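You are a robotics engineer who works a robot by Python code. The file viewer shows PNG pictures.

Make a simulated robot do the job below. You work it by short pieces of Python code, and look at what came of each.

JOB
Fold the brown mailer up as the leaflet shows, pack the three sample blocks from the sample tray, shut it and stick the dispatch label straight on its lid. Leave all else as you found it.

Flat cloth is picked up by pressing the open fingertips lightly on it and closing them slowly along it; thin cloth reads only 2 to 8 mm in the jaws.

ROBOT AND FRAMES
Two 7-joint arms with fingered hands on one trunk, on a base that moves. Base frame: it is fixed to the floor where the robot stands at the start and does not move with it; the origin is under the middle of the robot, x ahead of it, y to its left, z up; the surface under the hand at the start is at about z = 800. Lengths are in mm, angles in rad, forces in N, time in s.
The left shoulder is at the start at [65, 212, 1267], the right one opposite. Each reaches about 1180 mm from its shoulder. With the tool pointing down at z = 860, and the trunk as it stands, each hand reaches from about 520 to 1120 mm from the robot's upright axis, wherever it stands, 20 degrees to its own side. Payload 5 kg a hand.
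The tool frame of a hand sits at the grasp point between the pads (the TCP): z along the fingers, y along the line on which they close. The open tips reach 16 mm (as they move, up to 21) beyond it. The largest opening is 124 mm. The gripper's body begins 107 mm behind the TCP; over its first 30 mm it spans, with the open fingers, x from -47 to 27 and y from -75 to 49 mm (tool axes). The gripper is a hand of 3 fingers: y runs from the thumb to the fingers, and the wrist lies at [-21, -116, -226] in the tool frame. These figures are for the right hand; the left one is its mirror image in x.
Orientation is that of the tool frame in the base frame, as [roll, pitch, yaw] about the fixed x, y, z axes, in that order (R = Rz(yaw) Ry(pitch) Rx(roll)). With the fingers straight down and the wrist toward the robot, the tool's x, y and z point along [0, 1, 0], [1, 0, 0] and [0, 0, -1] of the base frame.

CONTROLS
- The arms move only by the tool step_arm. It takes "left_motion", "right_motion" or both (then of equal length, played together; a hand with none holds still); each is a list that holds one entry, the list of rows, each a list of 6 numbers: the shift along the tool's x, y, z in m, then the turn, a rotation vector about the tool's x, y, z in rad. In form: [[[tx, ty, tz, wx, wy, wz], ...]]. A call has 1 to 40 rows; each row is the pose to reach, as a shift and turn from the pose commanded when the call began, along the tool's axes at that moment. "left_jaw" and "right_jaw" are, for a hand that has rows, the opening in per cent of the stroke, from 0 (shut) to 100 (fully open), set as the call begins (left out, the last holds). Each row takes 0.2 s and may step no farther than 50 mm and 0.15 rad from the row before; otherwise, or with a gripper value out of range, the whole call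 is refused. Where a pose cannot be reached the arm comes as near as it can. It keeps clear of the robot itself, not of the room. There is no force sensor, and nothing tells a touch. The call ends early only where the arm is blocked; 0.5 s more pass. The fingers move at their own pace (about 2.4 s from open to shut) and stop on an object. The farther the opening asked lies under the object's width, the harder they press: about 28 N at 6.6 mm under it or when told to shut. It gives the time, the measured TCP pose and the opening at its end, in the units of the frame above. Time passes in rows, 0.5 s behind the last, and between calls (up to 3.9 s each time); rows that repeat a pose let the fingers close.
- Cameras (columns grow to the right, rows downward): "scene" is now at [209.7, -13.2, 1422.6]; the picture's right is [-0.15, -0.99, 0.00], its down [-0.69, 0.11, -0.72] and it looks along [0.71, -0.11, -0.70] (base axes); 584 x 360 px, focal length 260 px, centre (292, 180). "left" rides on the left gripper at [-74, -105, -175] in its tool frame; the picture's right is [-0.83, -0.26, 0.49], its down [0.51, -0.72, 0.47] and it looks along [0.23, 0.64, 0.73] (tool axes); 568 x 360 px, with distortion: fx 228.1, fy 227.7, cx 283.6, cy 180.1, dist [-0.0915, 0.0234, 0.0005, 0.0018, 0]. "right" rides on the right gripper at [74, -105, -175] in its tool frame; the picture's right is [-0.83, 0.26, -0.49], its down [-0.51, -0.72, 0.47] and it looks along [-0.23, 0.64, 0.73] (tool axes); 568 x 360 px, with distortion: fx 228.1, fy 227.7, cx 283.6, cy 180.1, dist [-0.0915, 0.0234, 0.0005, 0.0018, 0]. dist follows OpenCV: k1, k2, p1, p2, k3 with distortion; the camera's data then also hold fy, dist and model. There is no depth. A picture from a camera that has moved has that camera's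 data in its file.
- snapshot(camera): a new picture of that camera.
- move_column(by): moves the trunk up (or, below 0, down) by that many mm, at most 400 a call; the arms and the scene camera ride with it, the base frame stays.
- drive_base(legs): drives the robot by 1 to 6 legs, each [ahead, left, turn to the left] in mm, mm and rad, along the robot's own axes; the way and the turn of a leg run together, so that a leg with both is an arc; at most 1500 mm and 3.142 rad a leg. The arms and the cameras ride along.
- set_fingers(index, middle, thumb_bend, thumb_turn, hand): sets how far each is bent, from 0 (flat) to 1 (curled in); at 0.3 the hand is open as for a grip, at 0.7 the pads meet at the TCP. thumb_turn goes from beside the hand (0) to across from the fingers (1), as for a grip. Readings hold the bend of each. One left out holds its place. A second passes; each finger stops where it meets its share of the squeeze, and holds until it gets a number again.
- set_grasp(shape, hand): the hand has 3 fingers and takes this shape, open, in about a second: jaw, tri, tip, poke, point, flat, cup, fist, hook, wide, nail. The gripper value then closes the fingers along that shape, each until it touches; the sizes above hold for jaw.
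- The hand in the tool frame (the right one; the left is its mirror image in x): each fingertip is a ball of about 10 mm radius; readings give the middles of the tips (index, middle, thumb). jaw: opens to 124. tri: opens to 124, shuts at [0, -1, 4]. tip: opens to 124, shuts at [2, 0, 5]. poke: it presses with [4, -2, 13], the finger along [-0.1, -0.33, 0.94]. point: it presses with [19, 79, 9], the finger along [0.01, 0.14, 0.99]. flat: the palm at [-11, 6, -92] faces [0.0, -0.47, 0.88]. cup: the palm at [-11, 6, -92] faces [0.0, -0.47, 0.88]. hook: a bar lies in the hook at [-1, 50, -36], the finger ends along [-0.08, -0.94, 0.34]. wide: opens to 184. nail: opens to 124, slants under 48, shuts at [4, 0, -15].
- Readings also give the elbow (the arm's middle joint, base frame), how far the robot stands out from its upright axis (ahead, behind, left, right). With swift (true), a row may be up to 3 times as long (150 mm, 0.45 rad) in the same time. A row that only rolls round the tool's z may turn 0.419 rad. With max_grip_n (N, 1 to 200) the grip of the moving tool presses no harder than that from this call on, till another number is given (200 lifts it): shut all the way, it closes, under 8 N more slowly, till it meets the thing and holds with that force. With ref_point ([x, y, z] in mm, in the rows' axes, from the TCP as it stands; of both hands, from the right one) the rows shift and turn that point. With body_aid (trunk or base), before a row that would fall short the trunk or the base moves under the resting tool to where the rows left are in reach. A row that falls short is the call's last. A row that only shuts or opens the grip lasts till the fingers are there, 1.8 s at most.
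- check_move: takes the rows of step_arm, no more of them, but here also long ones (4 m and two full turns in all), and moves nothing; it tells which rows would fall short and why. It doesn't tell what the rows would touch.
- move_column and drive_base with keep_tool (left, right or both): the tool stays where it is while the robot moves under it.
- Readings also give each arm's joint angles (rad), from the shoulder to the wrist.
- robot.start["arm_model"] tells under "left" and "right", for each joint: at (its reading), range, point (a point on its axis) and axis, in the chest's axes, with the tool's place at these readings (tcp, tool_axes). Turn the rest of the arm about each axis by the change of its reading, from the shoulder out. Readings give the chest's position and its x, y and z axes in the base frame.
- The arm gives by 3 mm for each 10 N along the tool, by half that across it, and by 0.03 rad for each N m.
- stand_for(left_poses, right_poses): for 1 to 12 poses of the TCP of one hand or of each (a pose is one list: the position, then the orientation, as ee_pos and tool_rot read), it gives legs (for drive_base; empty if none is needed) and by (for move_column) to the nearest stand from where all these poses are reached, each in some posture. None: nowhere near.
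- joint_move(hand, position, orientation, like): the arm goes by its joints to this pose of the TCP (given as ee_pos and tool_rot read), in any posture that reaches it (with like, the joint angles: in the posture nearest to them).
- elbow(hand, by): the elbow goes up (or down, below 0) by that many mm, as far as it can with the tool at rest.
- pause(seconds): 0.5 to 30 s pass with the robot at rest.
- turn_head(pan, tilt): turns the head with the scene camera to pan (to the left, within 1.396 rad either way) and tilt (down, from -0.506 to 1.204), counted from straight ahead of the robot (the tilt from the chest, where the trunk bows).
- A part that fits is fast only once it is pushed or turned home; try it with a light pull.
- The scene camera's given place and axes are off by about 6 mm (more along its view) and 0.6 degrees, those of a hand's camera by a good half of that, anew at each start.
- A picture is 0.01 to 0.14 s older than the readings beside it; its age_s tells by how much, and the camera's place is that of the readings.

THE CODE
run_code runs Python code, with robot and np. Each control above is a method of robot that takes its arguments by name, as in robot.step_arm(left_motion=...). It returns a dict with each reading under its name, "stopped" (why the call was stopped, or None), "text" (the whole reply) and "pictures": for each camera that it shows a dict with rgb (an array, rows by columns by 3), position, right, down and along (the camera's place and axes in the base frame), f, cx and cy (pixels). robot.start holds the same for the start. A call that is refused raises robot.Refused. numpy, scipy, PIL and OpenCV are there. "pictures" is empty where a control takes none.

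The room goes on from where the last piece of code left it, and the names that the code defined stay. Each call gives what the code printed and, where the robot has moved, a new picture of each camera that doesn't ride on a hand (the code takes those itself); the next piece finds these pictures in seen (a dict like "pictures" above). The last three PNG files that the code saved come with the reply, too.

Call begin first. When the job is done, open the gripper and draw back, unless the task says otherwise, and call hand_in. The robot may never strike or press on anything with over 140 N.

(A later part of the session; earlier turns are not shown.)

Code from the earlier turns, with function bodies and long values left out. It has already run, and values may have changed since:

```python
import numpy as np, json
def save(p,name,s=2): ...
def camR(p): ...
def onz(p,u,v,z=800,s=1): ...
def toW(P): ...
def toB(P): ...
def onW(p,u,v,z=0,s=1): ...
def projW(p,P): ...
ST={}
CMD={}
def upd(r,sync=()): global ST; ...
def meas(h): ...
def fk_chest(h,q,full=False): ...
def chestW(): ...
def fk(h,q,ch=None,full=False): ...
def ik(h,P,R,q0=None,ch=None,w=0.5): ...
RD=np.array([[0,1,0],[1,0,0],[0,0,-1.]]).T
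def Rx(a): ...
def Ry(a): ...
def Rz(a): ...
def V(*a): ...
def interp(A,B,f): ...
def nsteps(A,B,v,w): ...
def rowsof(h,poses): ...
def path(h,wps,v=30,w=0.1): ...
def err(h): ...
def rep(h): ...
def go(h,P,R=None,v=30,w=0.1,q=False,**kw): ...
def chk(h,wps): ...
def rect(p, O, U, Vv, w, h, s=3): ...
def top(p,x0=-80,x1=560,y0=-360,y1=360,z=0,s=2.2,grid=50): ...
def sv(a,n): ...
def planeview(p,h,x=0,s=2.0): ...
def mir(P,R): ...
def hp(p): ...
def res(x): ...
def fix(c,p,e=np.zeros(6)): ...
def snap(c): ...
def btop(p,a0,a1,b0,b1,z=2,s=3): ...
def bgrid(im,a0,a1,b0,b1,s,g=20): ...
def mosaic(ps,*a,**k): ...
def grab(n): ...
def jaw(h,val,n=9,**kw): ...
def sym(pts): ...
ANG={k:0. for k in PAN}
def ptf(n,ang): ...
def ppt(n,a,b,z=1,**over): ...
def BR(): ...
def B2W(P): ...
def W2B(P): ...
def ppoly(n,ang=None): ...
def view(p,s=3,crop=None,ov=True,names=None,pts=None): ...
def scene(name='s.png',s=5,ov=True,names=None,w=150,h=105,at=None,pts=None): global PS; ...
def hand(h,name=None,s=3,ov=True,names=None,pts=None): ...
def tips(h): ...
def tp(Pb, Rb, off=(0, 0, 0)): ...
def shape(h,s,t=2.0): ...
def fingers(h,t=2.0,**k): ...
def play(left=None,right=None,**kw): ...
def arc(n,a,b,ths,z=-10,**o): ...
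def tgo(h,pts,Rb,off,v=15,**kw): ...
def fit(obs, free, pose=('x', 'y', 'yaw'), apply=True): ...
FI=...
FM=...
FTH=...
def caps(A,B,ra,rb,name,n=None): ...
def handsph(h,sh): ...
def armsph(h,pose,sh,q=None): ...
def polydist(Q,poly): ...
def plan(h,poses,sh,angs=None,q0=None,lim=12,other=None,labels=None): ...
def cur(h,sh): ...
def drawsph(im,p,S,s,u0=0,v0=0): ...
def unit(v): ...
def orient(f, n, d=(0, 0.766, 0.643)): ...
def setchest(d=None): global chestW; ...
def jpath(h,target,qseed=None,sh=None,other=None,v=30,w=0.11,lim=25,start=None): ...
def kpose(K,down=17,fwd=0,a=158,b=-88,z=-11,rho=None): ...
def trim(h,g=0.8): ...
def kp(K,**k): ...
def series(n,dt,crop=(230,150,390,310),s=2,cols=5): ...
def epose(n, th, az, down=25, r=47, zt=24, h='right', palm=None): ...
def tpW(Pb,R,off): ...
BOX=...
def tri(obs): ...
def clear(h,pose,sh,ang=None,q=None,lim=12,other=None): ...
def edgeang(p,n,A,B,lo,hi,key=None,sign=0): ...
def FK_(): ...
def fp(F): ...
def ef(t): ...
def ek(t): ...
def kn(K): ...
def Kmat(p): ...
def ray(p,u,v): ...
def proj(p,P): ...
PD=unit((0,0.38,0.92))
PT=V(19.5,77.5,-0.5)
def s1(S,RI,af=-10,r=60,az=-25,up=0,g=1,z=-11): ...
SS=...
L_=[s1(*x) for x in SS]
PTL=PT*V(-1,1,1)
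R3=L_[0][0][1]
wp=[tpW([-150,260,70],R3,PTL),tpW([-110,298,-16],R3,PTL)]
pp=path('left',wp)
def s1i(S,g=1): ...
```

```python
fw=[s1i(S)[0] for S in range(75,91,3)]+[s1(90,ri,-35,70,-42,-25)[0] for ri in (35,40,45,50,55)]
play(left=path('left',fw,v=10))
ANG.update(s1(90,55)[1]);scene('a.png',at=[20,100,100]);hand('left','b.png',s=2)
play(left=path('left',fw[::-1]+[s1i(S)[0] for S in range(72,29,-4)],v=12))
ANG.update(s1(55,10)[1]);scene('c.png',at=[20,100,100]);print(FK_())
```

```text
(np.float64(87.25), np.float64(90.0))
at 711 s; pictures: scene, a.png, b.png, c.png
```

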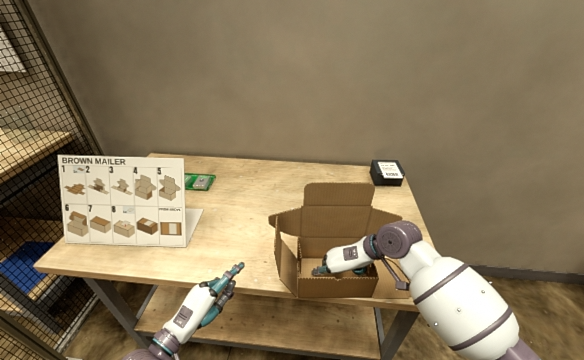

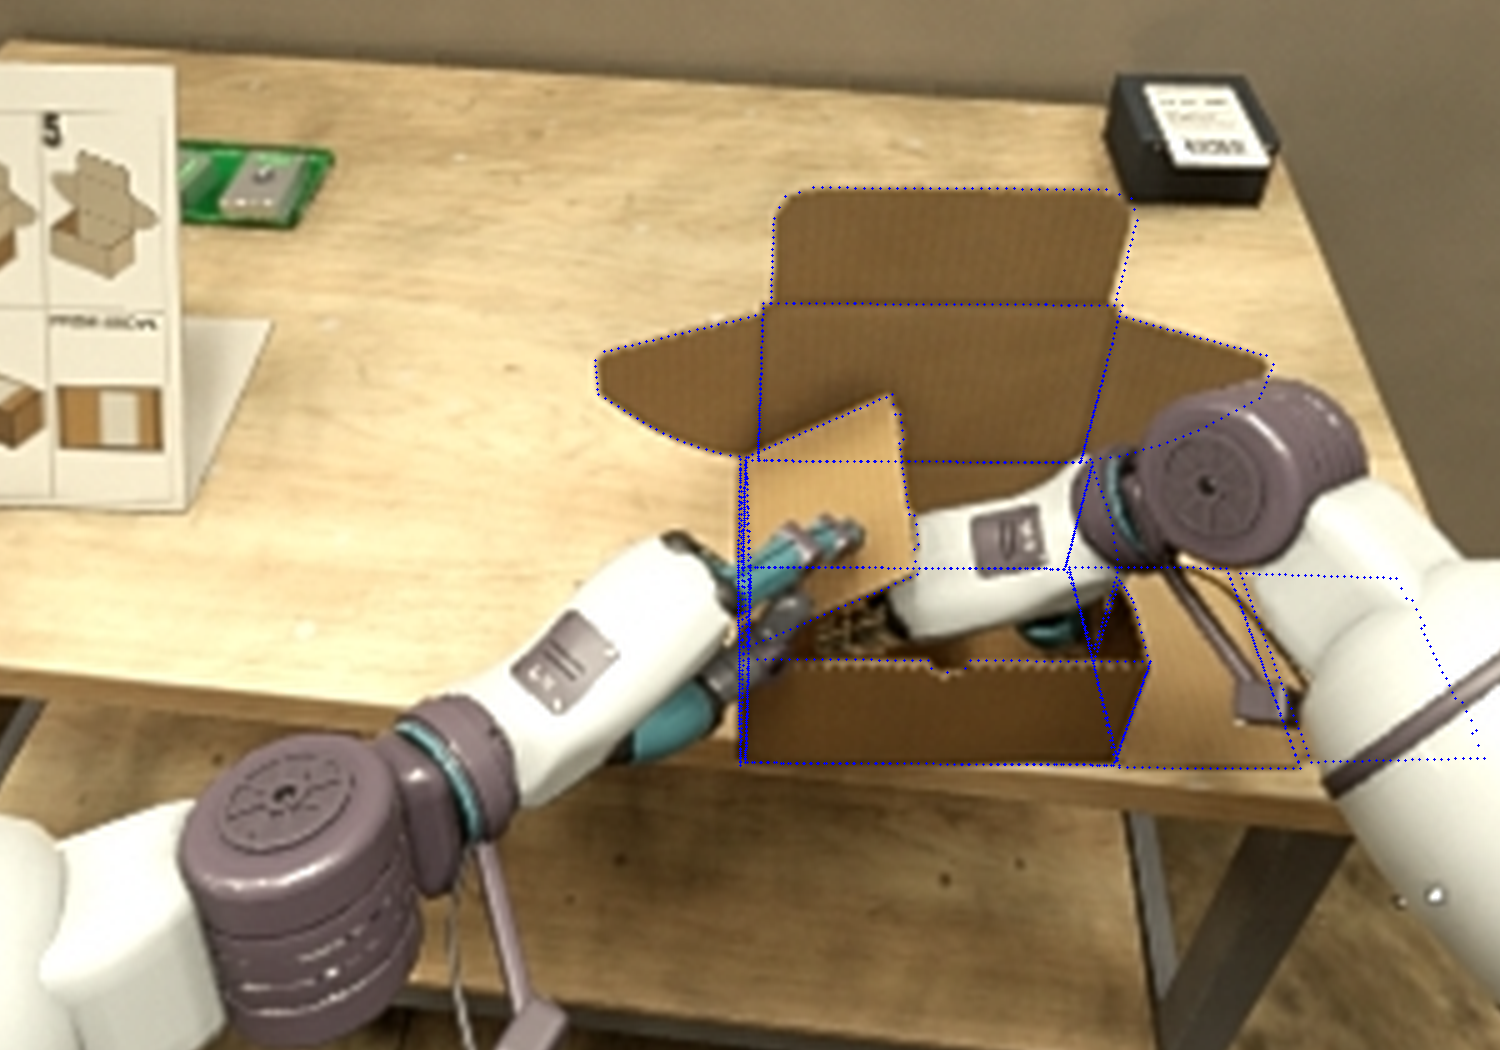

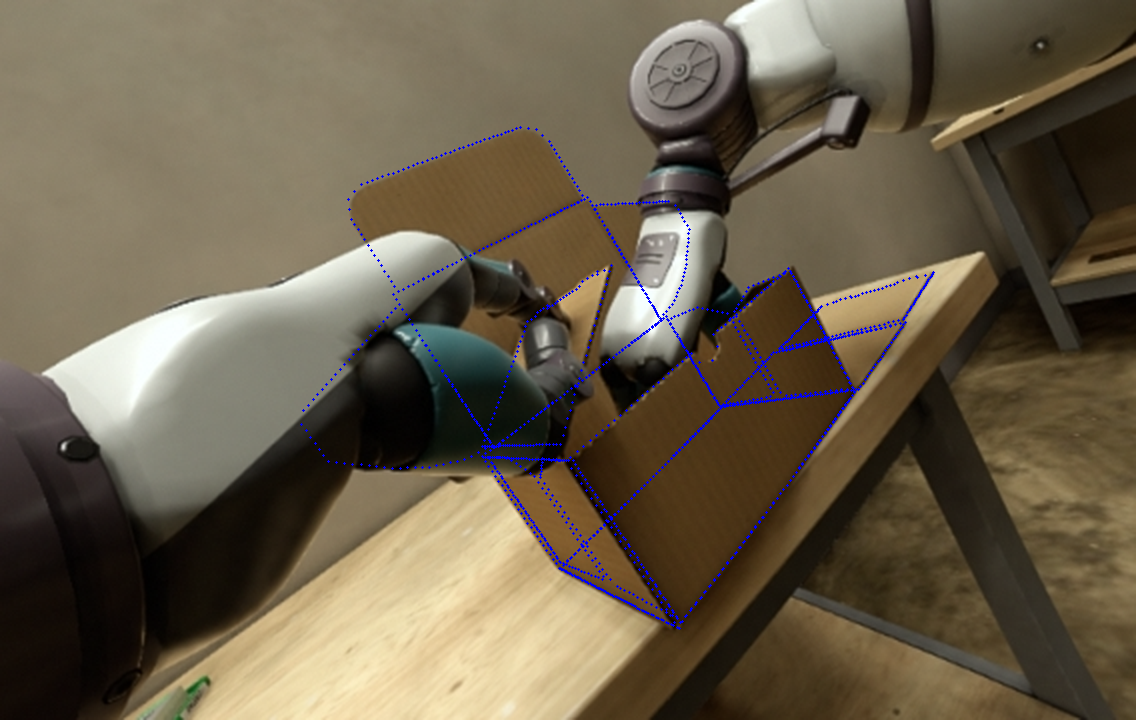

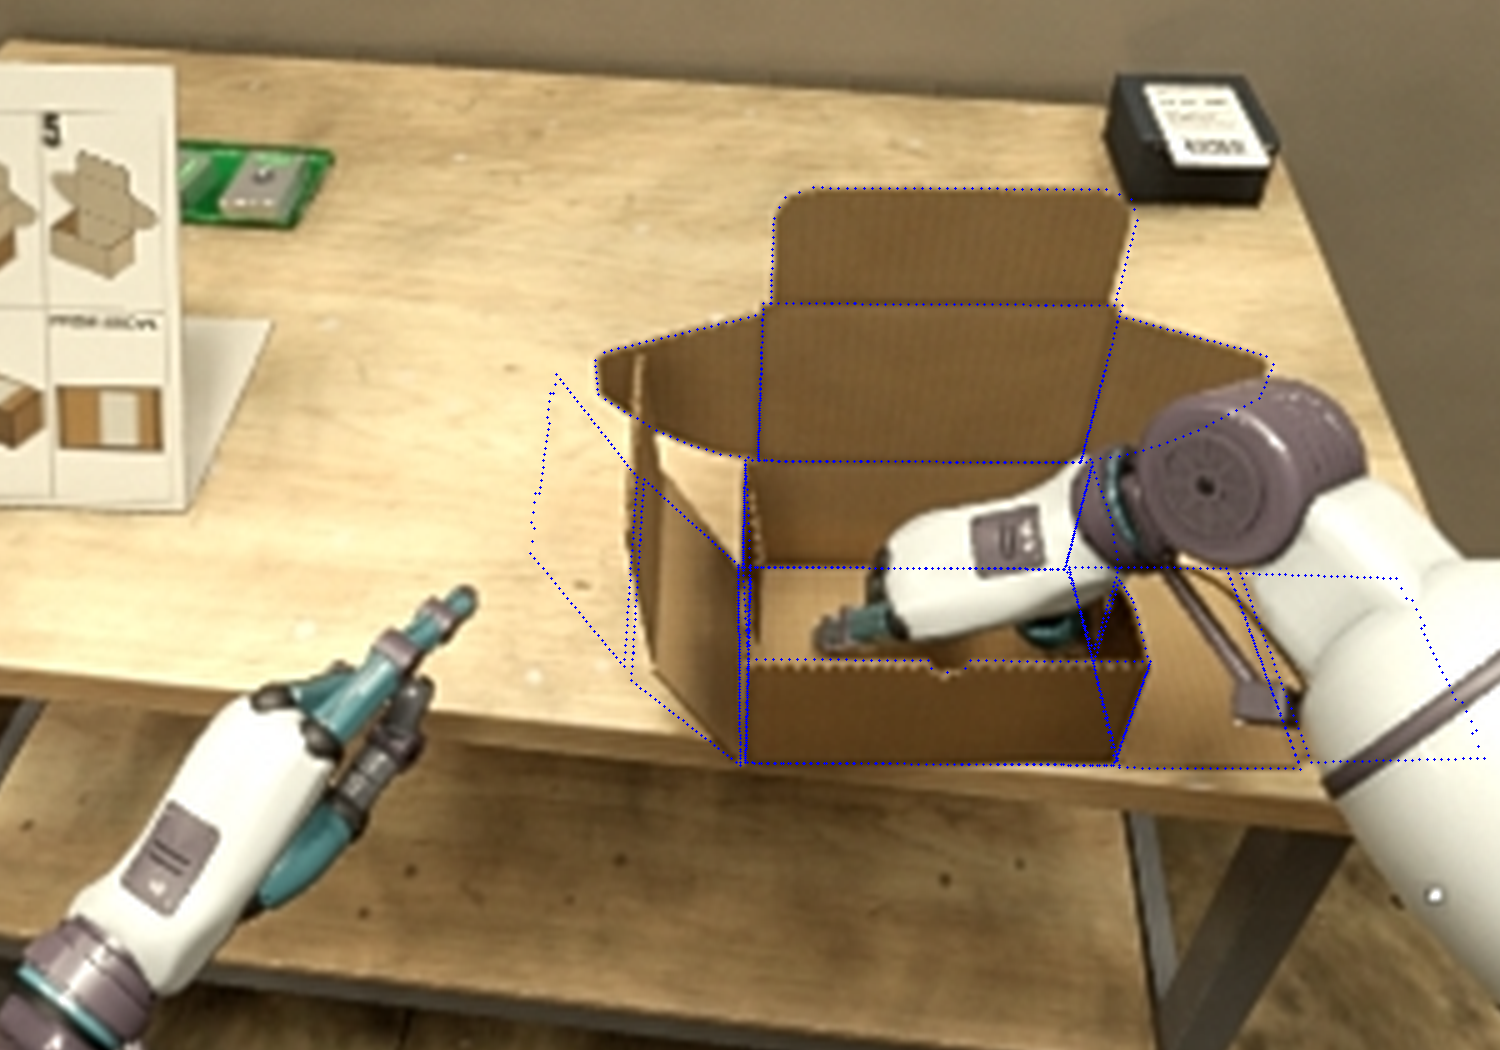

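```python
ANG.update(Sl=62,Rl=12.5,Il=12.5,F=88,eKl=97)
def jawsh(w):
    f=np.clip(w/124,0,1); mix=lambda A,B:[tuple(np.array(a)*f+np.array(b)*(1-f)) for a,b in zip(A,B)]
    return (mix(FI['open'],FI['shut']),mix(FM['open'],FM['shut']),mix(FTH['open'],FTH['shut']))
def s2(S,RI,g=1,r=76,af=-6,lean=7,gap=0,psi=None,w=None):
    n='l' if g>0 else 'r'
    ang={**ANG,'S'+n:S,'R'+n:RI/2,'I'+n:RI/2}
    R,t=ptf('I'+n,ang);Pf=R@V(af,g*(218.5+r),-10.5)+t
    if psi is None:
        Pt=ppt('S'+n,af,g*(211-r),-11-gap,**{'S'+n:90}); d=Pf-Pt; w=np.linalg.norm(d)-21; psi=np.degrees(np.arctan2(d[2],-g*d[1]))
    Rb=Ry(-lean)@Rx(-g*psi)@Rz(-90*g)@RD
    return tp(Pf,Rb,V(g*4,w/2+10.5,5)),ang,w,psi
SA=[(55,20,62,120),(62,25,62,120),(75,30,61,120),(90,35,59,120),(90,55,55,120),(90,75,50,116)]
L_=[s2(S,RI,psi=ps,w=w) for S,RI,ps,w in SA]+[s2(90,RI,gap=2) for RI in (90,110,130,150,165,180)]
holdR=tp([2,-58,9],RD,V(0,0,4))
qr=plan('right',[holdR],'shut')
oth=armsph('right',holdR,'shut',qr)
q=np.array([0.6,0.9,-0.7,1.8,1.7,-0.7,-1.3])
for ps,ang,w,psi in L_:
    q=plan('left',[ps],jawsh(w),[ang],q0=q,labels=[(ang['Sl'],ang['Rl']*2,round(w),round(psi))],other=oth)
```

```text
0 e0 [ 0.4  0.1 -0.2  1.9  0.  -1.4  0.1] el [-447. -310.   65.] base/idx3:-4 base/mid3:-4 base/th3:-4 table/idx3:-2 table/mid3:-2 table/th3:-2 K/mid1:8 L/mid1:9
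(55, 20.0, 120, 62) e0 [ 0.5  0.6 -0.3  1.4  2.4 -1.3 -1.8] el [-413.  406.  157.] Il/mid3:0 Il/idx3:3
(62, 25.0, 120, 62) e0 [ 0.5  0.6 -0.3  1.5  2.4 -1.3 -1.8] el [-409.  399.  154.] Il/mid3:1 Il/idx3:2
(75, 30.0, 120, 61) e0 [ 0.6  0.6 -0.4  1.5  2.3 -1.2 -1.7] el [-399.  386.  148.] Il/idx3:1 Il/mid3:1
(90, 35.0, 120, 59) e0 [ 0.6  0.5 -0.4  1.6  2.2 -1.1 -1.7] el [-386.  367.  142.] Il/idx3:0 Il/mid3:1
(90, 55.0, 120, 55) e0 [ 0.6  0.5 -0.5  1.6  2.2 -1.1 -1.6] el [-379.  366.  144.] Il/idx3:0 Il/mid3:2 Sl/th3:12
(90, 75.0, 116, 50) e0 [ 0.6  0.5 -0.5  1.6  2.1 -1.  -1.6] el [-372.  369.  149.] Il/idx3:-1 Il/mid3:2 Sl/th3:3 eFl/th3:10
(90, 90.0, 112, 44) e0 [ 0.7  0.6 -0.6  1.6  2.  -1.  -1.5] el [-366.  379.  158.] Il/idx3:-1 Il/mid3:2 Sl/th3:4 eFl/th3:10
(90, 110.0, 95, 34) e0 [ 0.7  0.6 -0.7  1.7  1.8 -0.9 -1.3] el [-351.  396.  177.] Il/idx3:-2 Il/mid3:1 Sl/th3:3 eFl/th3:9
(90, 130.0, 74, 24) e0 [ 0.8  0.6 -0.8  1.7  1.6 -0.9 -1.1] el [-334.  405.  194.] Il/idx3:-1 Il/mid3:1 Sl/th3:3 eFl/th3:8
(90, 150.0, 50, 14) e0 [ 0.8  0.6 -0.8  1.8  1.4 -1.  -0.9] el [-317.  407.  207.] Il/idx3:-1 Il/mid3:1 Sl/th3:3 eFl/th3:8
(90, 165.0, 32, 7) e0 [ 0.9  0.6 -0.9  1.8  1.3 -1.  -0.8] el [-303.  405.  215.] Il/idx3:-1 Il/mid3:0 Sl/th3:2 eFl/th3:7
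(90, 180.0, 12, 0) e0 [ 0.9  0.6 -0.9  1.8  1.2 -1.1 -0.7] el [-289.  401.  222.] eKl/mid3:-3 Il/idx3:0 Il/mid3:0 Sl/th3:2 eFl/idx3:3 eFl/mid3:6 Sl/idx3:7 eFl/th3:7 Sl/mid3:8 Il/th3:10
at 711 s; pictures: none, as the robot has not moved
```

```python
P,R=CMD['right']
play(right=path('right',[(P+V(0,0,20),R),(P+V(-8,0,145),R),(P+V(-50,-50,175),R)],v=15))
shape('right','jaw',2.5);jaw('right',0,n=14,max_grip_n=28);print(ST['right_fingertips'])
pp=jpath('right',tp([-10,-58,140],RD,V(0,0,4)),qr,'shut',cur('left','point'))
play(right=pp);trim('right')
print(FK_())
go('right',*tp([-4,-58,30],RD,V(0,0,4)),v=15);trim('right')
go('right',*tp([-4,-58,8.5],RD,V(0,0,4)),v=6);print(tips('right'),FK_())
go('left',CMD['left'][0]+V(-30,40,60))
shape('left','jaw',2.5);jaw('left',97,n=3)
st=s2(48,15,psi=62,w=120)[0]
pp=jpath('left',(st[0]+V(0,15,40),st[1]),[0.5,0.6,-0.3,1.4,2.4,-1.3,-1.8],'jaw',cur('right','shut'))
scene('a.png',at=[20,100,100])
```

```text
right jaw [0.31, 0.3, 0.33, 0.97] [[8.5, 72.5, 3.8], [-14.9, 71.8, 4.8], [-0.8, -72.6, 2.4]]
[[7.0, 5.3, 5.3], [-15.3, 1.9, 3.4], [-1.7, -6.0, 2.5]]
  6 / 15 [  54. -180.  166.] L/mid1:25
  8 / 15 [  58. -181.  162.] L/mid1:15 T/mid1:20
  10 / 15 [  59. -184.  157.] L/mid1:11 T/mid1:15 T/palm:23
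  12 / 15 [  57. -188.  151.] L/mid1:12 T/mid1:15 T/palm:23
  14 / 15 [  53. -194.  144.] L/mid1:19 T/mid1:20 T/idx1:25
jpath 15 rows [ 0.8  0.7 -0.5  2.1  1.3 -1.4 -1. ] -> [ 0.5  0.1 -0.2  2.1  0.1 -1.7  0.1]
(np.float64(88.5), np.float64(90.0))
right P [  57.7 -191.2   32. ] err [-0.9  2.1 -2. ] [-0.2  0.1  0. ] w 0.0 q [0.506, 0.356, -0.421, 1.988, 0.176, -1.428, 0.428]
right P [  59.1 -194.9   19.3] err [ 0.5 -1.6  6.8] [ 0.2 -0.2  0.2] w 0.0 q [0.49, 0.358, -0.419, 1.965, 0.173, -1.386, 0.426]
[[  2.2 -52.5  14.8]
 [ -1.7 -75.   15.9]
 [ -9.7 -61.4  16.8]] (np.float64(88.0), np.float64(90.0))
left P [-68.5 195.9  96.7] err [-1.8  1.3 -2.6] [0.1 0.5 0.1] w 119.0 q [-0.161, 1.066, -0.347, 2.119, 1.295, 0.508, -0.56]
left jaw [0.31, 0.3, 0.3, 0.97] [[-9.0, 71.1, 4.1], [16.2, 71.3, 4.6], [0.3, -71.2, 2.2]]
  4 / 16 [ -2. 217. -15.] table/idx3:11 table/mid3:12
  6 / 16 [ 11. 199. -21.] table/mid3:2 table/idx3:3 table/th3:17
  8 / 16 [ 19. 177.  -2.] table/th3:0
  10 / 16 [ 24. 160.  31.] table/th3:-12
  12 / 16 [ 26. 148.  69.] table/th3:1
jpath 16 rows [-0.2  1.1 -0.4  2.1  1.3  0.5 -0.6] -> [ 0.5  0.7 -0.3  1.4  2.4 -1.4 -1.8]
at 741 s; pictures: scene, a.png
```

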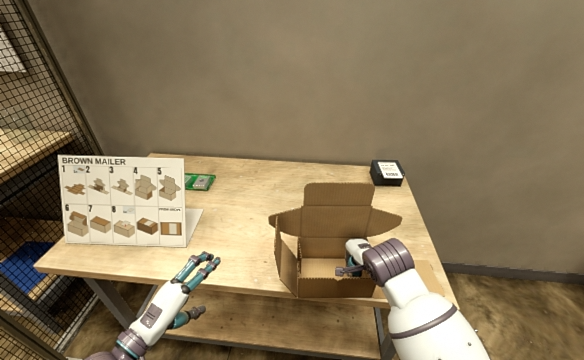

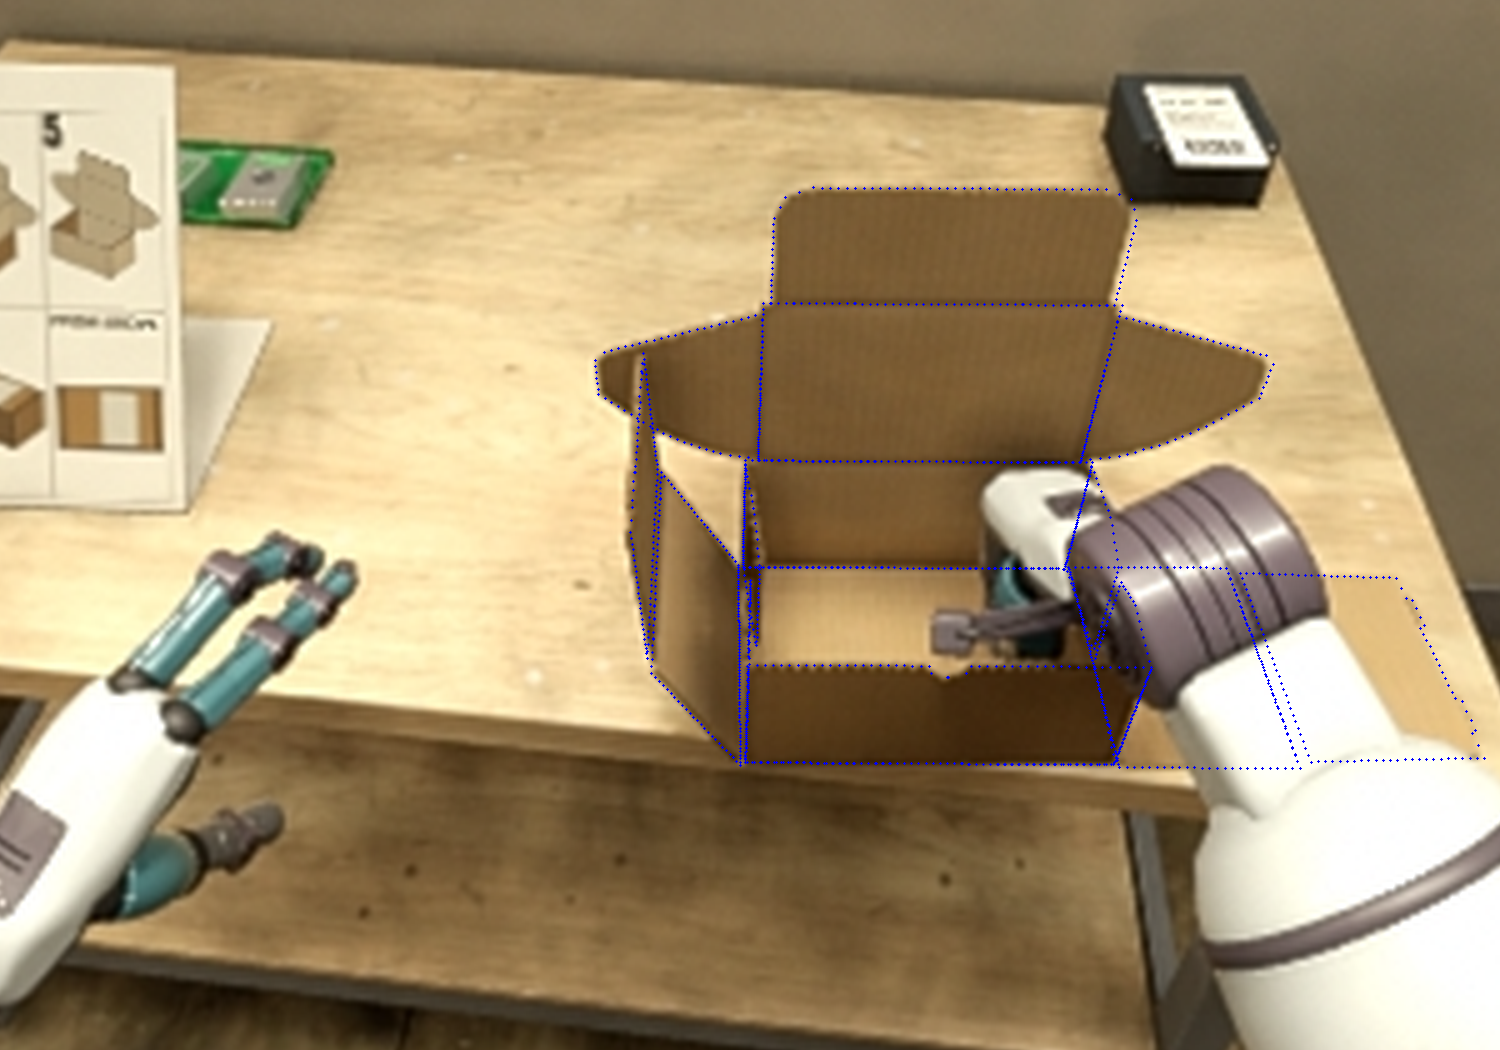

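```python
go('right',CMD['right'][0]+V(0,0,2),v=5)
go('left',CMD['left'][0]+V(-20,0,120))
pp=jpath('left',(st[0]+V(-40,15,130),st[1]),[0.5,0.6,-0.3,1.4,2.4,-1.3,-1.8],'jaw',cur('right','shut'))
play(left=pp);rep('left')
plan('left',[(st[0]+V(0,10,10),st[1])],'jaw',lim=25)
```

```text
right P [  59.1 -194.9   19.3] err [ 0.5 -1.6  4.8] [ 0.1 -0.1  0.1] w 0.0 q [0.49, 0.358, -0.419, 1.967, 0.173, -1.389, 0.426]
left P [-89.9 195.9 215.8] err [-3.2  1.4 -3.5] [ 0.1  0.6 -0. ] w 114.2 q [-0.442, 1.227, -0.007, 2.372, 1.655, 0.52, -0.792]
jpath 14 rows [-0.4  1.2 -0.   2.4  1.7  0.5 -0.8] -> [ 0.4  0.8 -0.2  1.7  2.5 -1.3 -1.6]
left P [-12.1 143.  213.1] err [ 0.5  1.4 -3.2] [0.  0.  0.1] w 114.2 q [1.019, 1.173, -1.192, 1.686, 0.033, 1.084, 0.948]
0 e0 [ 1.   1.  -1.2  1.4 -0.   1.2  0.9] el [-345.  517.  316.] table/th3:21
at 748 s; pictures: scene
```

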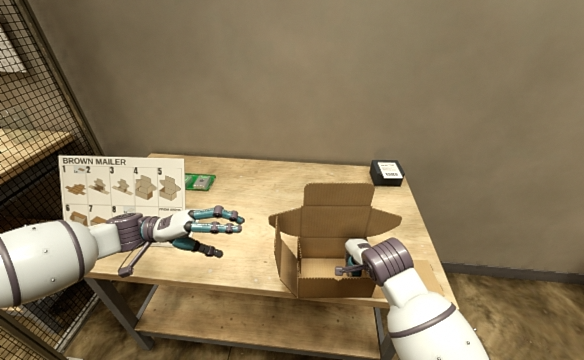

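```python
print(jaw('left',100,n=4,max_grip_n=28),ST['left_fingertips'])
SA=[(48,15,62,122),(55,20,62,122),(62,25,62,122),(70,27,61,122),(78,28,61,122),(85,29,60,122),(90,32,59,122),(90,40,58,122),(90,48,56,122),(90,56,54,122),(90,64,52,122),(90,72,50,122),(90,80,48,122)]
L_=[s2(S,RI,psi=ps,w=w) for S,RI,ps,w in SA]
chk('left',[x[0] for x in L_]+[s2(90,RI,gap=2)[0] for RI in (90,110,130,150,165,180)])
go('left',L_[0][0][0]+V(0,10,15),L_[0][0][1],v=20);trim('left');print(tips('left'))
play(left=path('left',[x[0] for x in L_[:8]],v=7))
ANG.update(L_[7][1]);scene('a.png',at=[20,100,100]);print(tips('left'))
play(left=path('left',[x[0] for x in L_[8:]],v=7))
ANG.update(L_[-1][1]);scene('b.png',at=[20,100,100]);hand('left',s=2);print(tips('left'));rep('left')
```

```text
122.7 [[-8.9, 68.8, 5.4], [16.0, 72.2, 5.2], [-0.3, -71.7, 1.9]]
every row is in reach
left fingertips at the last pose, as now bent (base frame): [[919.0, 277.0, 824.0], [923.0, 252.0, 827.0], [1056.0, 311.0, 829.0]]
left P [ 28.9 141.3  98.3] err [ 1.5  4.2 -2.1] [-0.1  0.2  0. ] w 122.7 q [0.993, 0.979, -1.239, 1.377, -0.009, 1.218, 0.866]
[[-16.7 236.2 156.7]
 [  7.7 234.8 162.7]
 [  6.4 305.7  36.4]]
[[-17.1  64.1 172.4]
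 [  6.2  62.1 177.6]
 [  3.9 140.8  56.6]]
[[-17.9  32.5 125.6]
 [  6.4  27.7 136. ]
 [  2.  124.8  29.6]]
left P [ 44.9 -57.6  83.9] err [ 0.4 -3.5 -0.5] [-0.1  0.3  0.2] w 121.2 q [1.152, 0.82, -1.398, 1.599, -0.206, 0.67, 1.023]
at 763 s; pictures: scene, a.png, b.png, left.png
```

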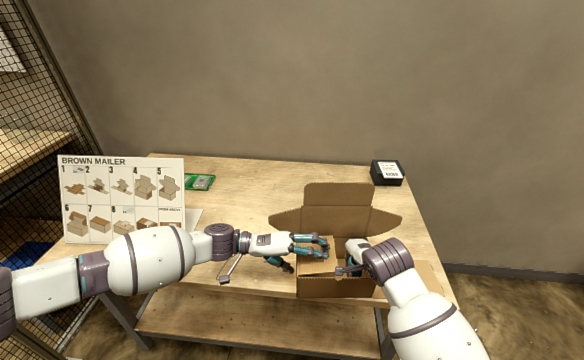

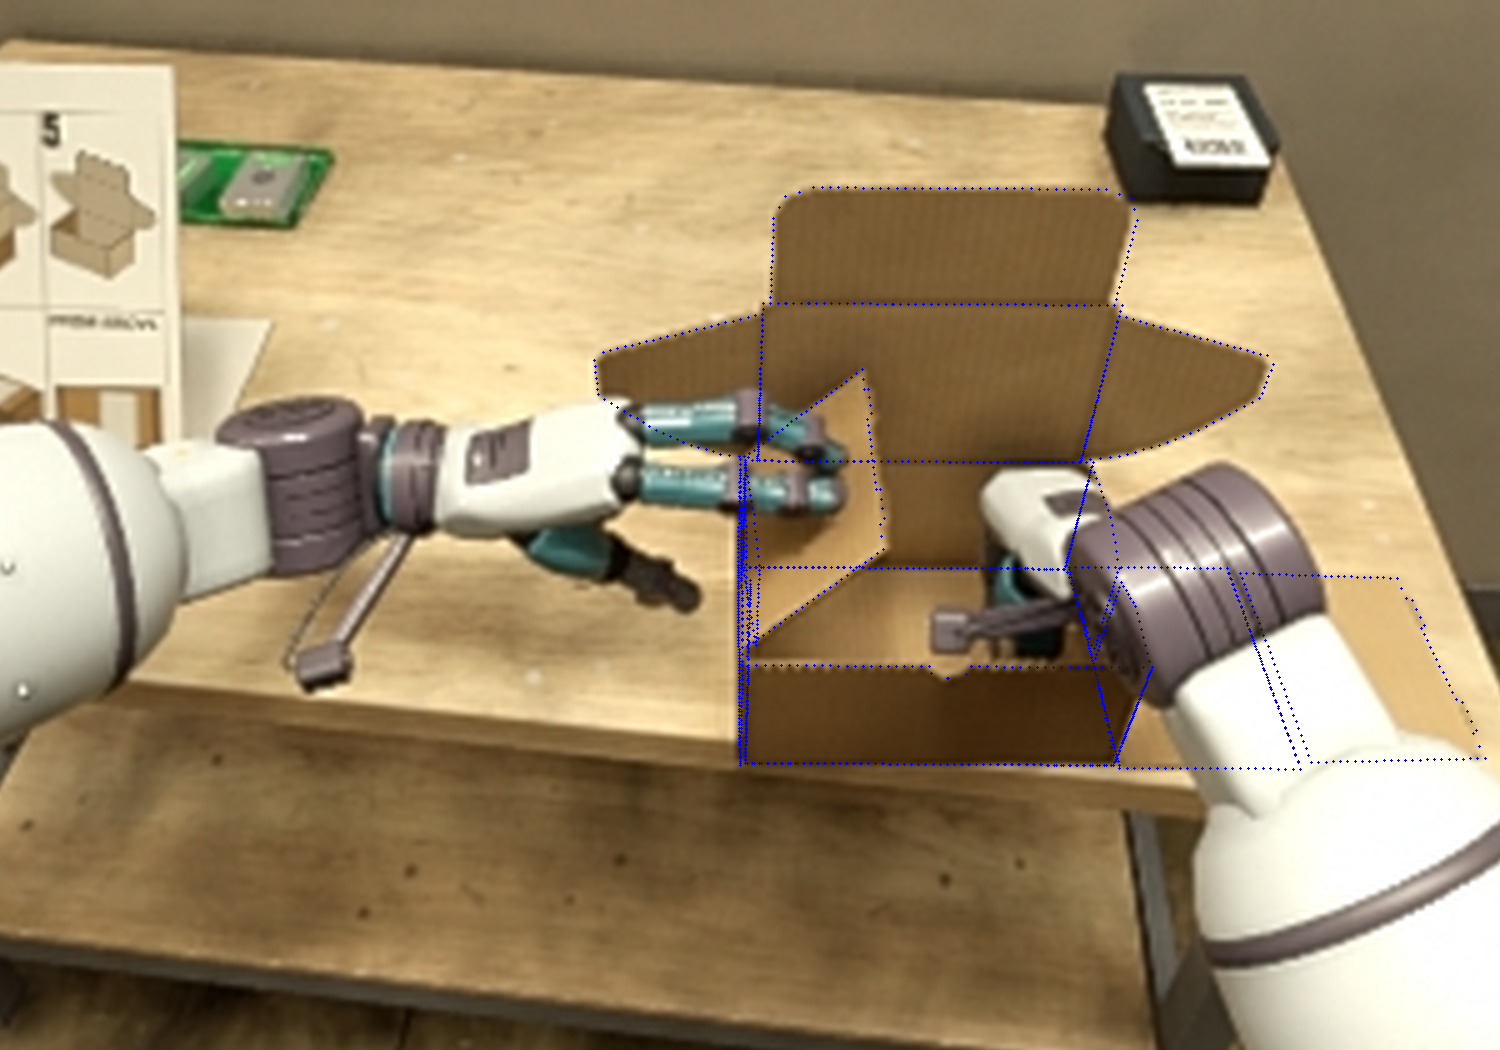

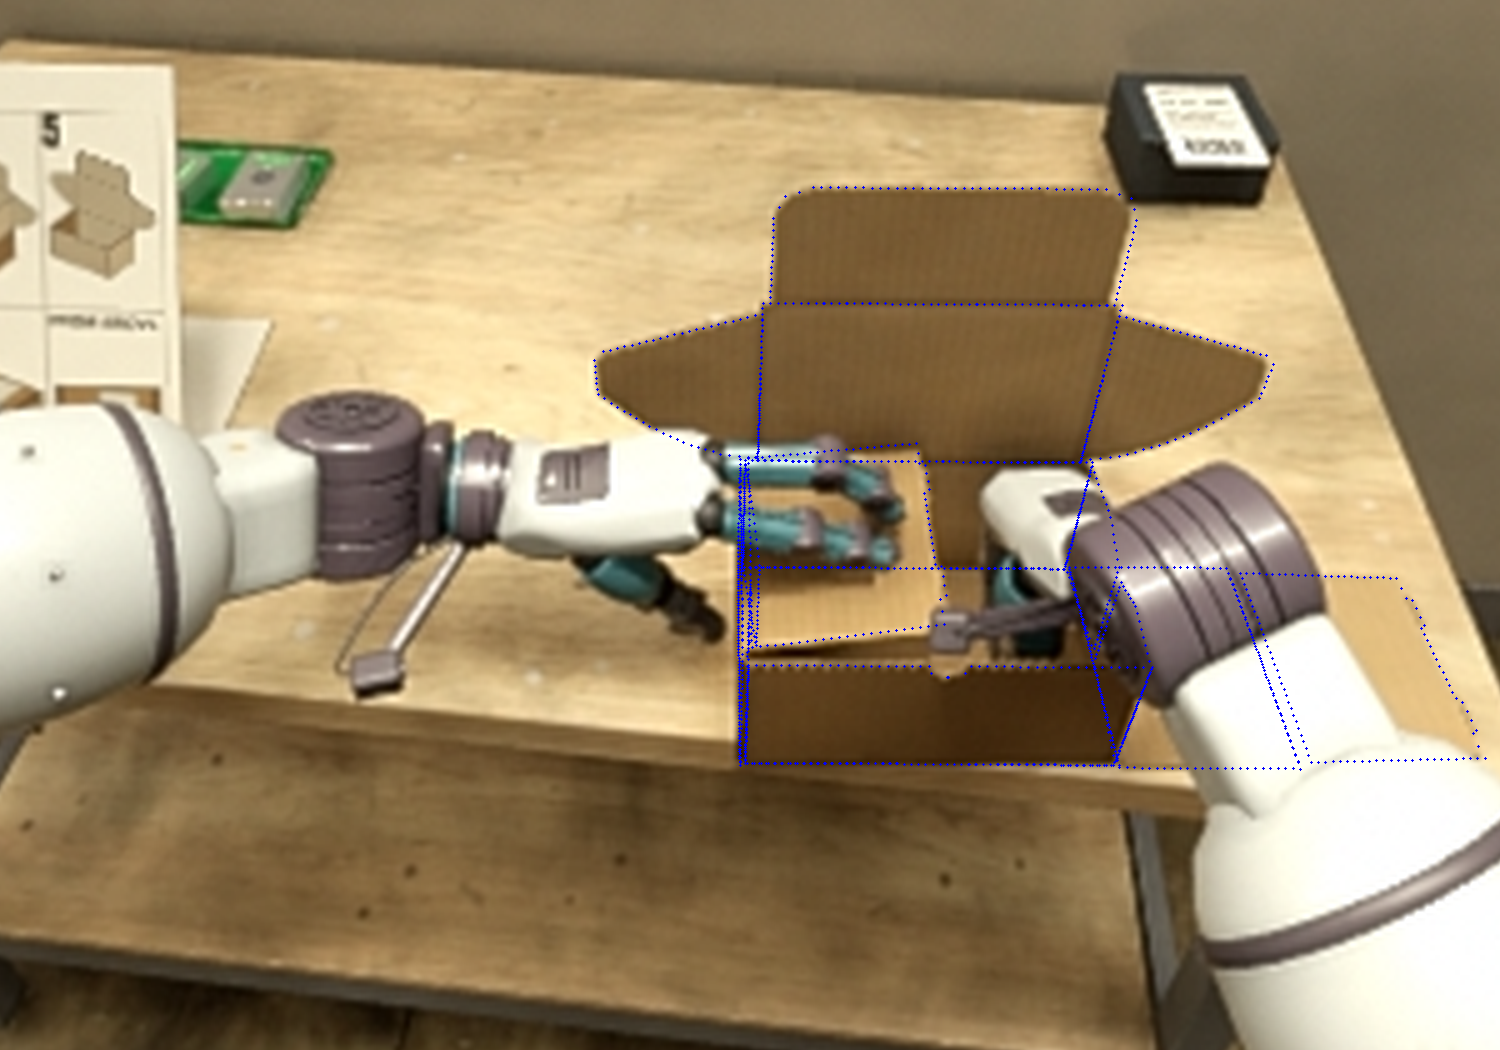

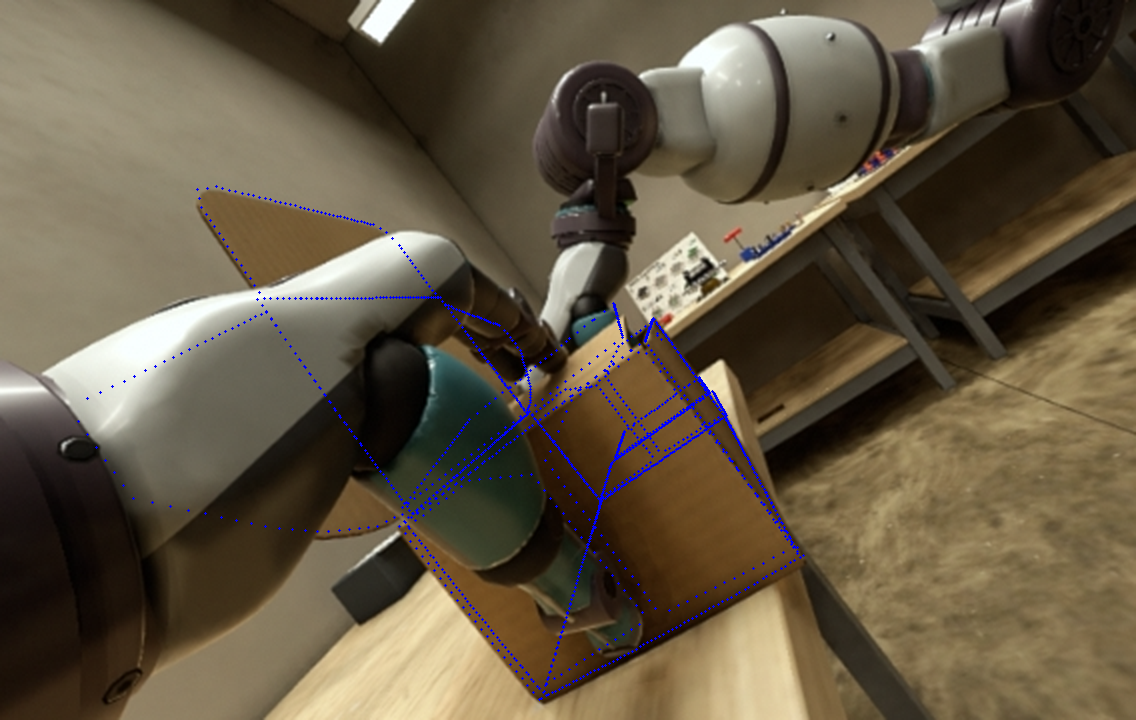

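```python
def roll(h,RIs,g,gap=2,fmax=15,**k):
    for RI in RIs:
        ps,ang,w,psi=s2(90,RI,g=g,gap=gap,**k)
        play(**{h:path(h,[ps],v=6,w=0.04),h+'_jaw':float(np.clip(w/1.24,0,100))},max_grip_n=fmax)
        ANG.update(ang);T=tips(h)
        print(RI,'w',round(w),ST[h+'_grip_width'],T.round().tolist(),err(h)[0])
roll('left',[88,96,104,112,120],1)
scene('a.png',at=[20,100,100])
roll('left',[128,136,143,150],1)
scene('b.png',at=[20,100,100]);hand('right',s=2,ov=False)
```

```text
88 w 114 115.6 [[-20.0, 25.0, 120.0], [5.0, 26.0, 123.0], [0.0, 121.0, 27.0]] [-0.6 -1.8 -2. ]
96 w 107 114.8 [[-17.0, 23.0, 111.0], [6.0, 21.0, 117.0], [1.0, 119.0, 31.0]] [ 1.1 -1.8  1.4]
104 w 100 105.6 [[-16.0, 24.0, 101.0], [6.0, 21.0, 105.0], [1.0, 120.0, 31.0]] [ 2.1 -2.2  1.6]
112 w 93 94.2 [[-18.0, 27.0, 87.0], [5.0, 23.0, 92.0], [-2.0, 120.0, 29.0]] [ 0.3 -2.  -1.3]
120 w 85 84.5 [[-18.0, 29.0, 77.0], [4.0, 27.0, 81.0], [-4.0, 119.0, 30.0]] [-0.3 -2.1  0. ]
128 w 76 72.7 [[-15.0, 34.0, 67.0], [7.0, 32.0, 71.0], [-3.0, 118.0, 31.0]] [ 2.2 -3.4  0.6]
136 w 67 64.7 [[-17.0, 40.0, 56.0], [6.0, 38.0, 60.0], [-3.0, 120.0, 28.0]] [ 1.7 -2.5 -1.1]
143 w 59 57.4 [[-16.0, 48.0, 50.0], [6.0, 46.0, 54.0], [-6.0, 119.0, 30.0]] [ 2.  -1.3 -0.6]
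150 w 50 43.2 [[-17.0, 58.0, 42.0], [7.0, 56.0, 47.0], [-9.0, 115.0, 30.0]] [ 1.3 -1.6 -0.8]
at 772 s; pictures: scene, a.png, b.png, right.png
```

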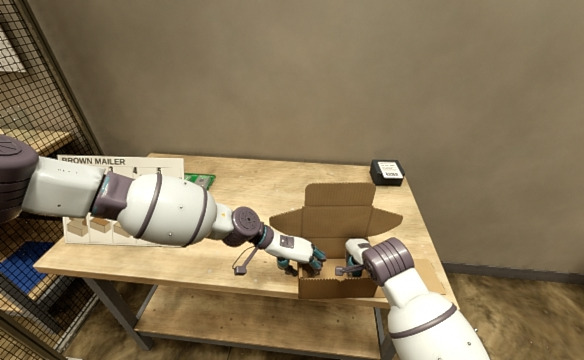

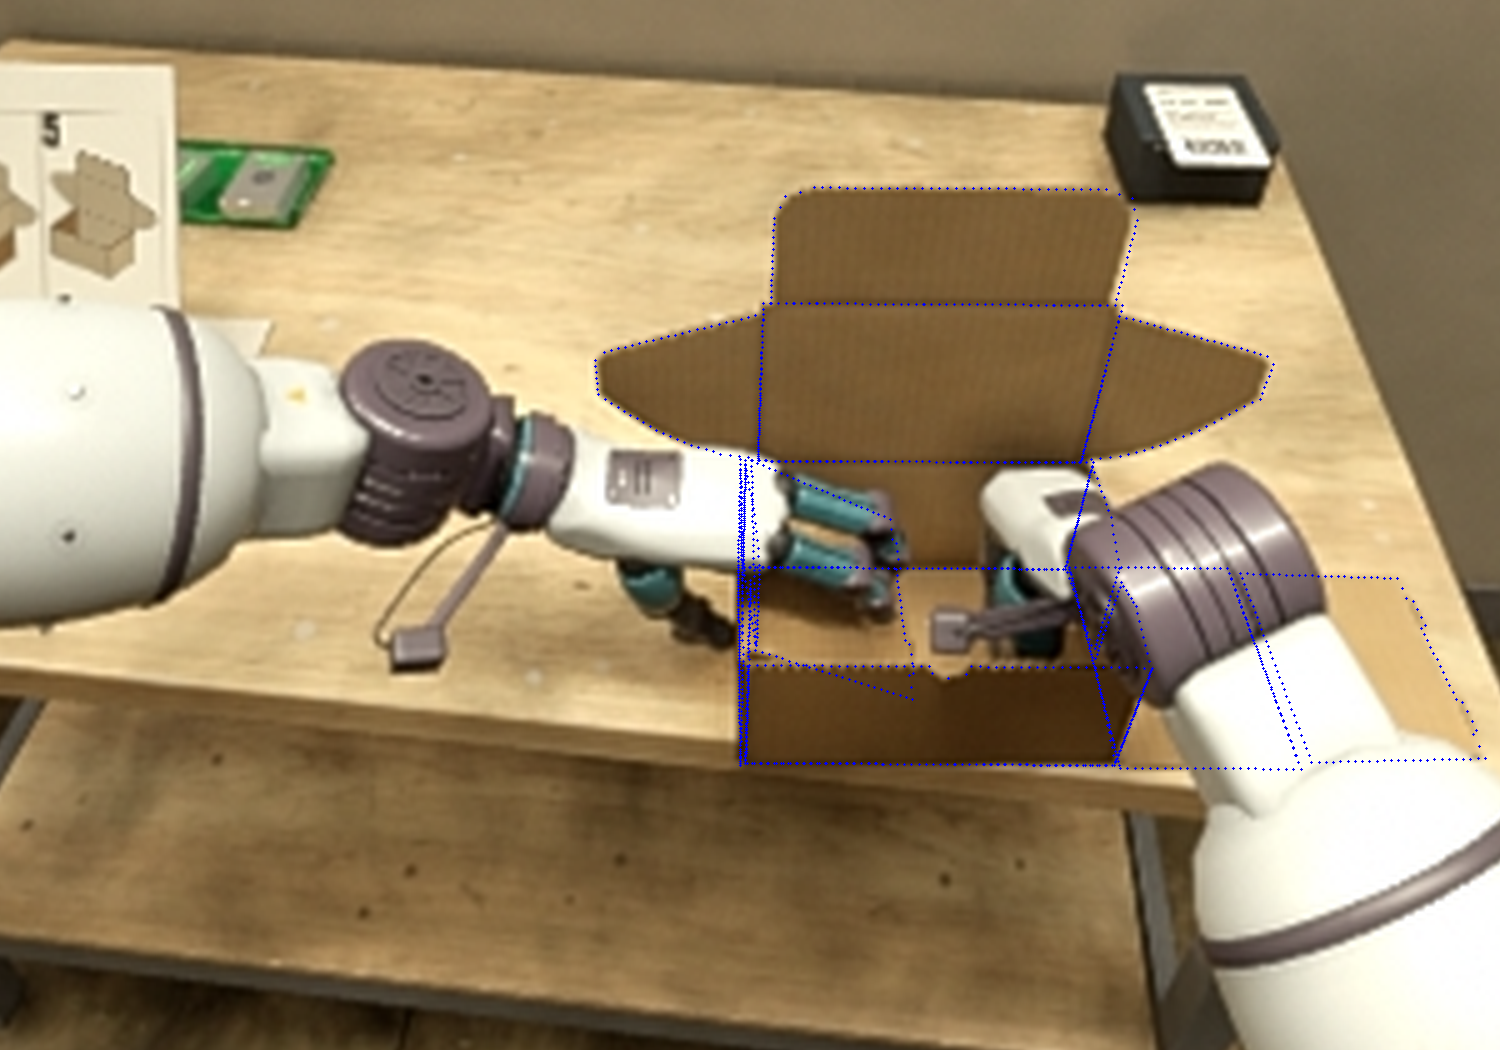

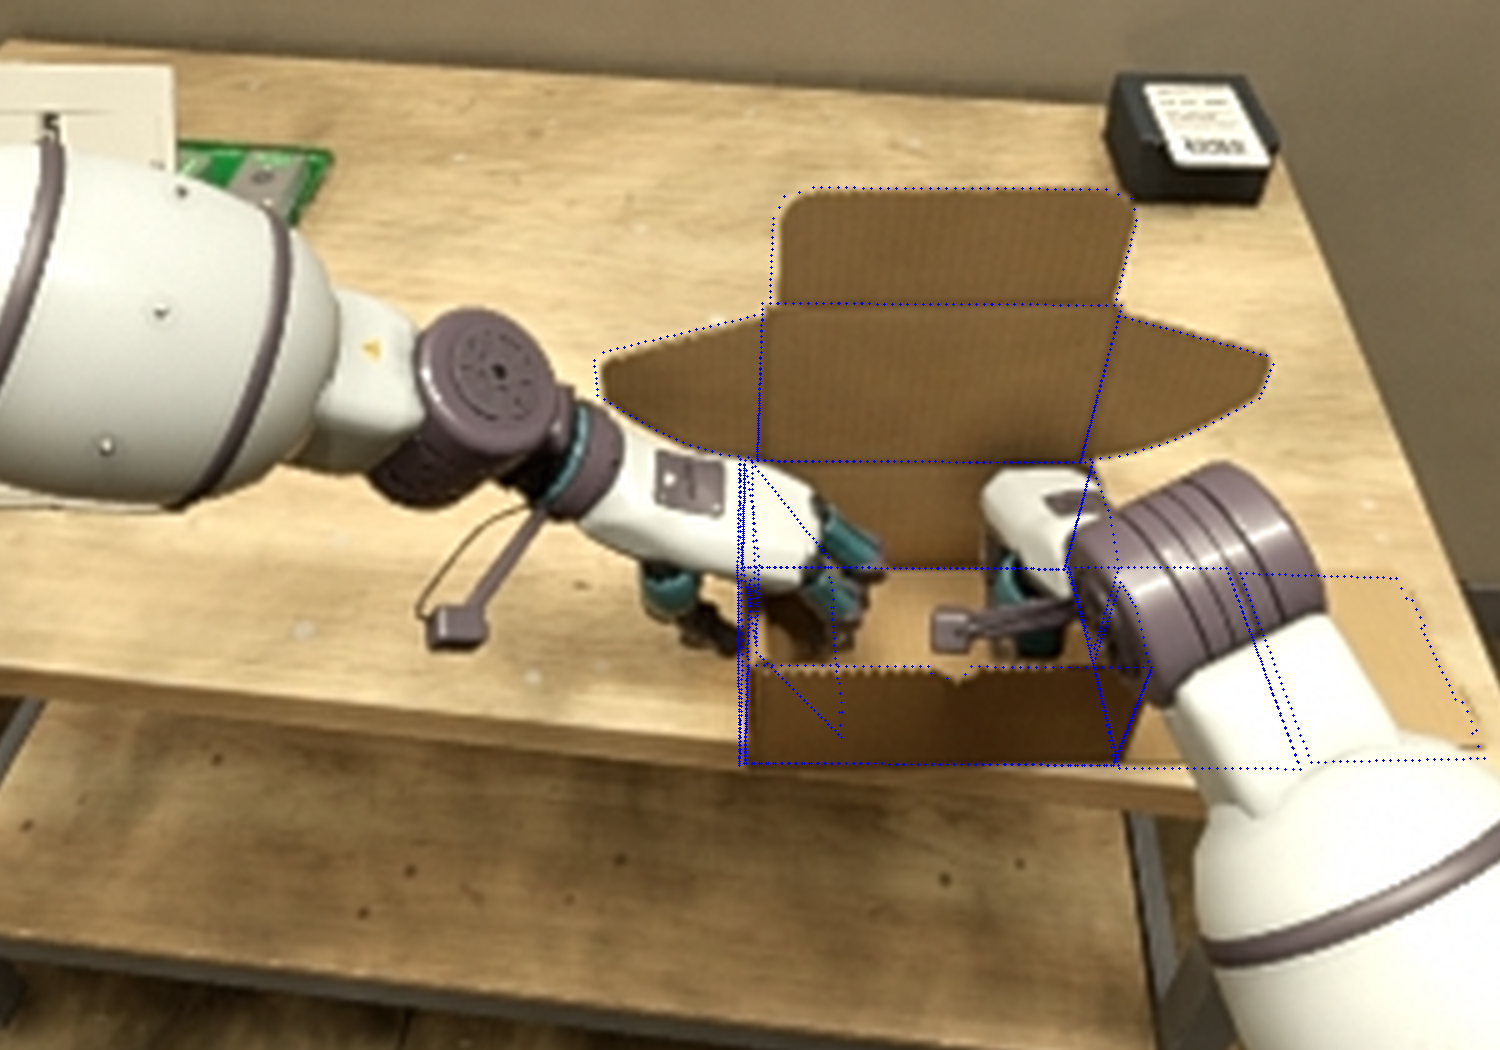

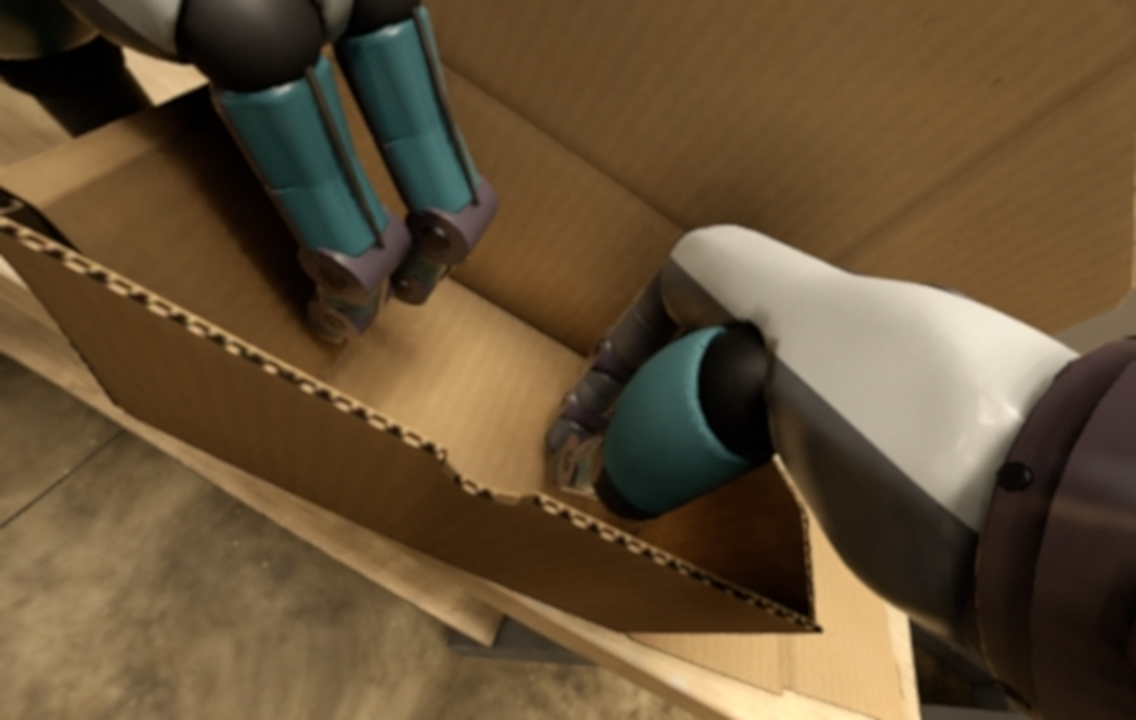

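```python
BOX['c']=BOX['c']+Rz(BOX['yaw'])@V(0,-2.5,0)
roll('left',[157,164,170],1,gap=1)
hand('right','a.png',s=2,ov=False)
roll('left',[175,180],1,gap=0)
hand('right','b.png',s=2,ov=False)
print(jaw('left',0,n=5,max_grip_n=20),tips('left'))
hand('right','c.png',s=2,ov=False)
```

```text
157 w 41 37.1 [[-18.0, 63.0, 36.0], [7.0, 60.0, 42.0], [-8.0, 114.0, 30.0]] [ 1.1 -3.   0.1]
164 w 32 30.7 [[-18.0, 70.0, 35.0], [6.0, 70.0, 38.0], [-9.0, 115.0, 30.0]] [ 0.6 -1.9  0.9]
170 w 24 29.2 [[-17.0, 71.0, 34.0], [7.0, 71.0, 37.0], [-9.0, 116.0, 31.0]] [ 1.1 -4.8  2.5]
175 w 17 28.9 [[-18.0, 72.0, 34.0], [6.0, 72.0, 37.0], [-11.0, 116.0, 36.0]] [ 0.4 -5.9  4.7]
180 w 10 28.9 [[-18.0, 75.0, 32.0], [6.0, 76.0, 35.0], [-11.0, 119.0, 35.0]] [ 0.6 -6.4  4.1]
27.0 [[-17.5  75.4  31.7]
 [  6.1  76.2  36. ]
 [ -9.8 118.7  33.7]]
at 777 s; pictures: scene, a.png, b.png, c.png
```

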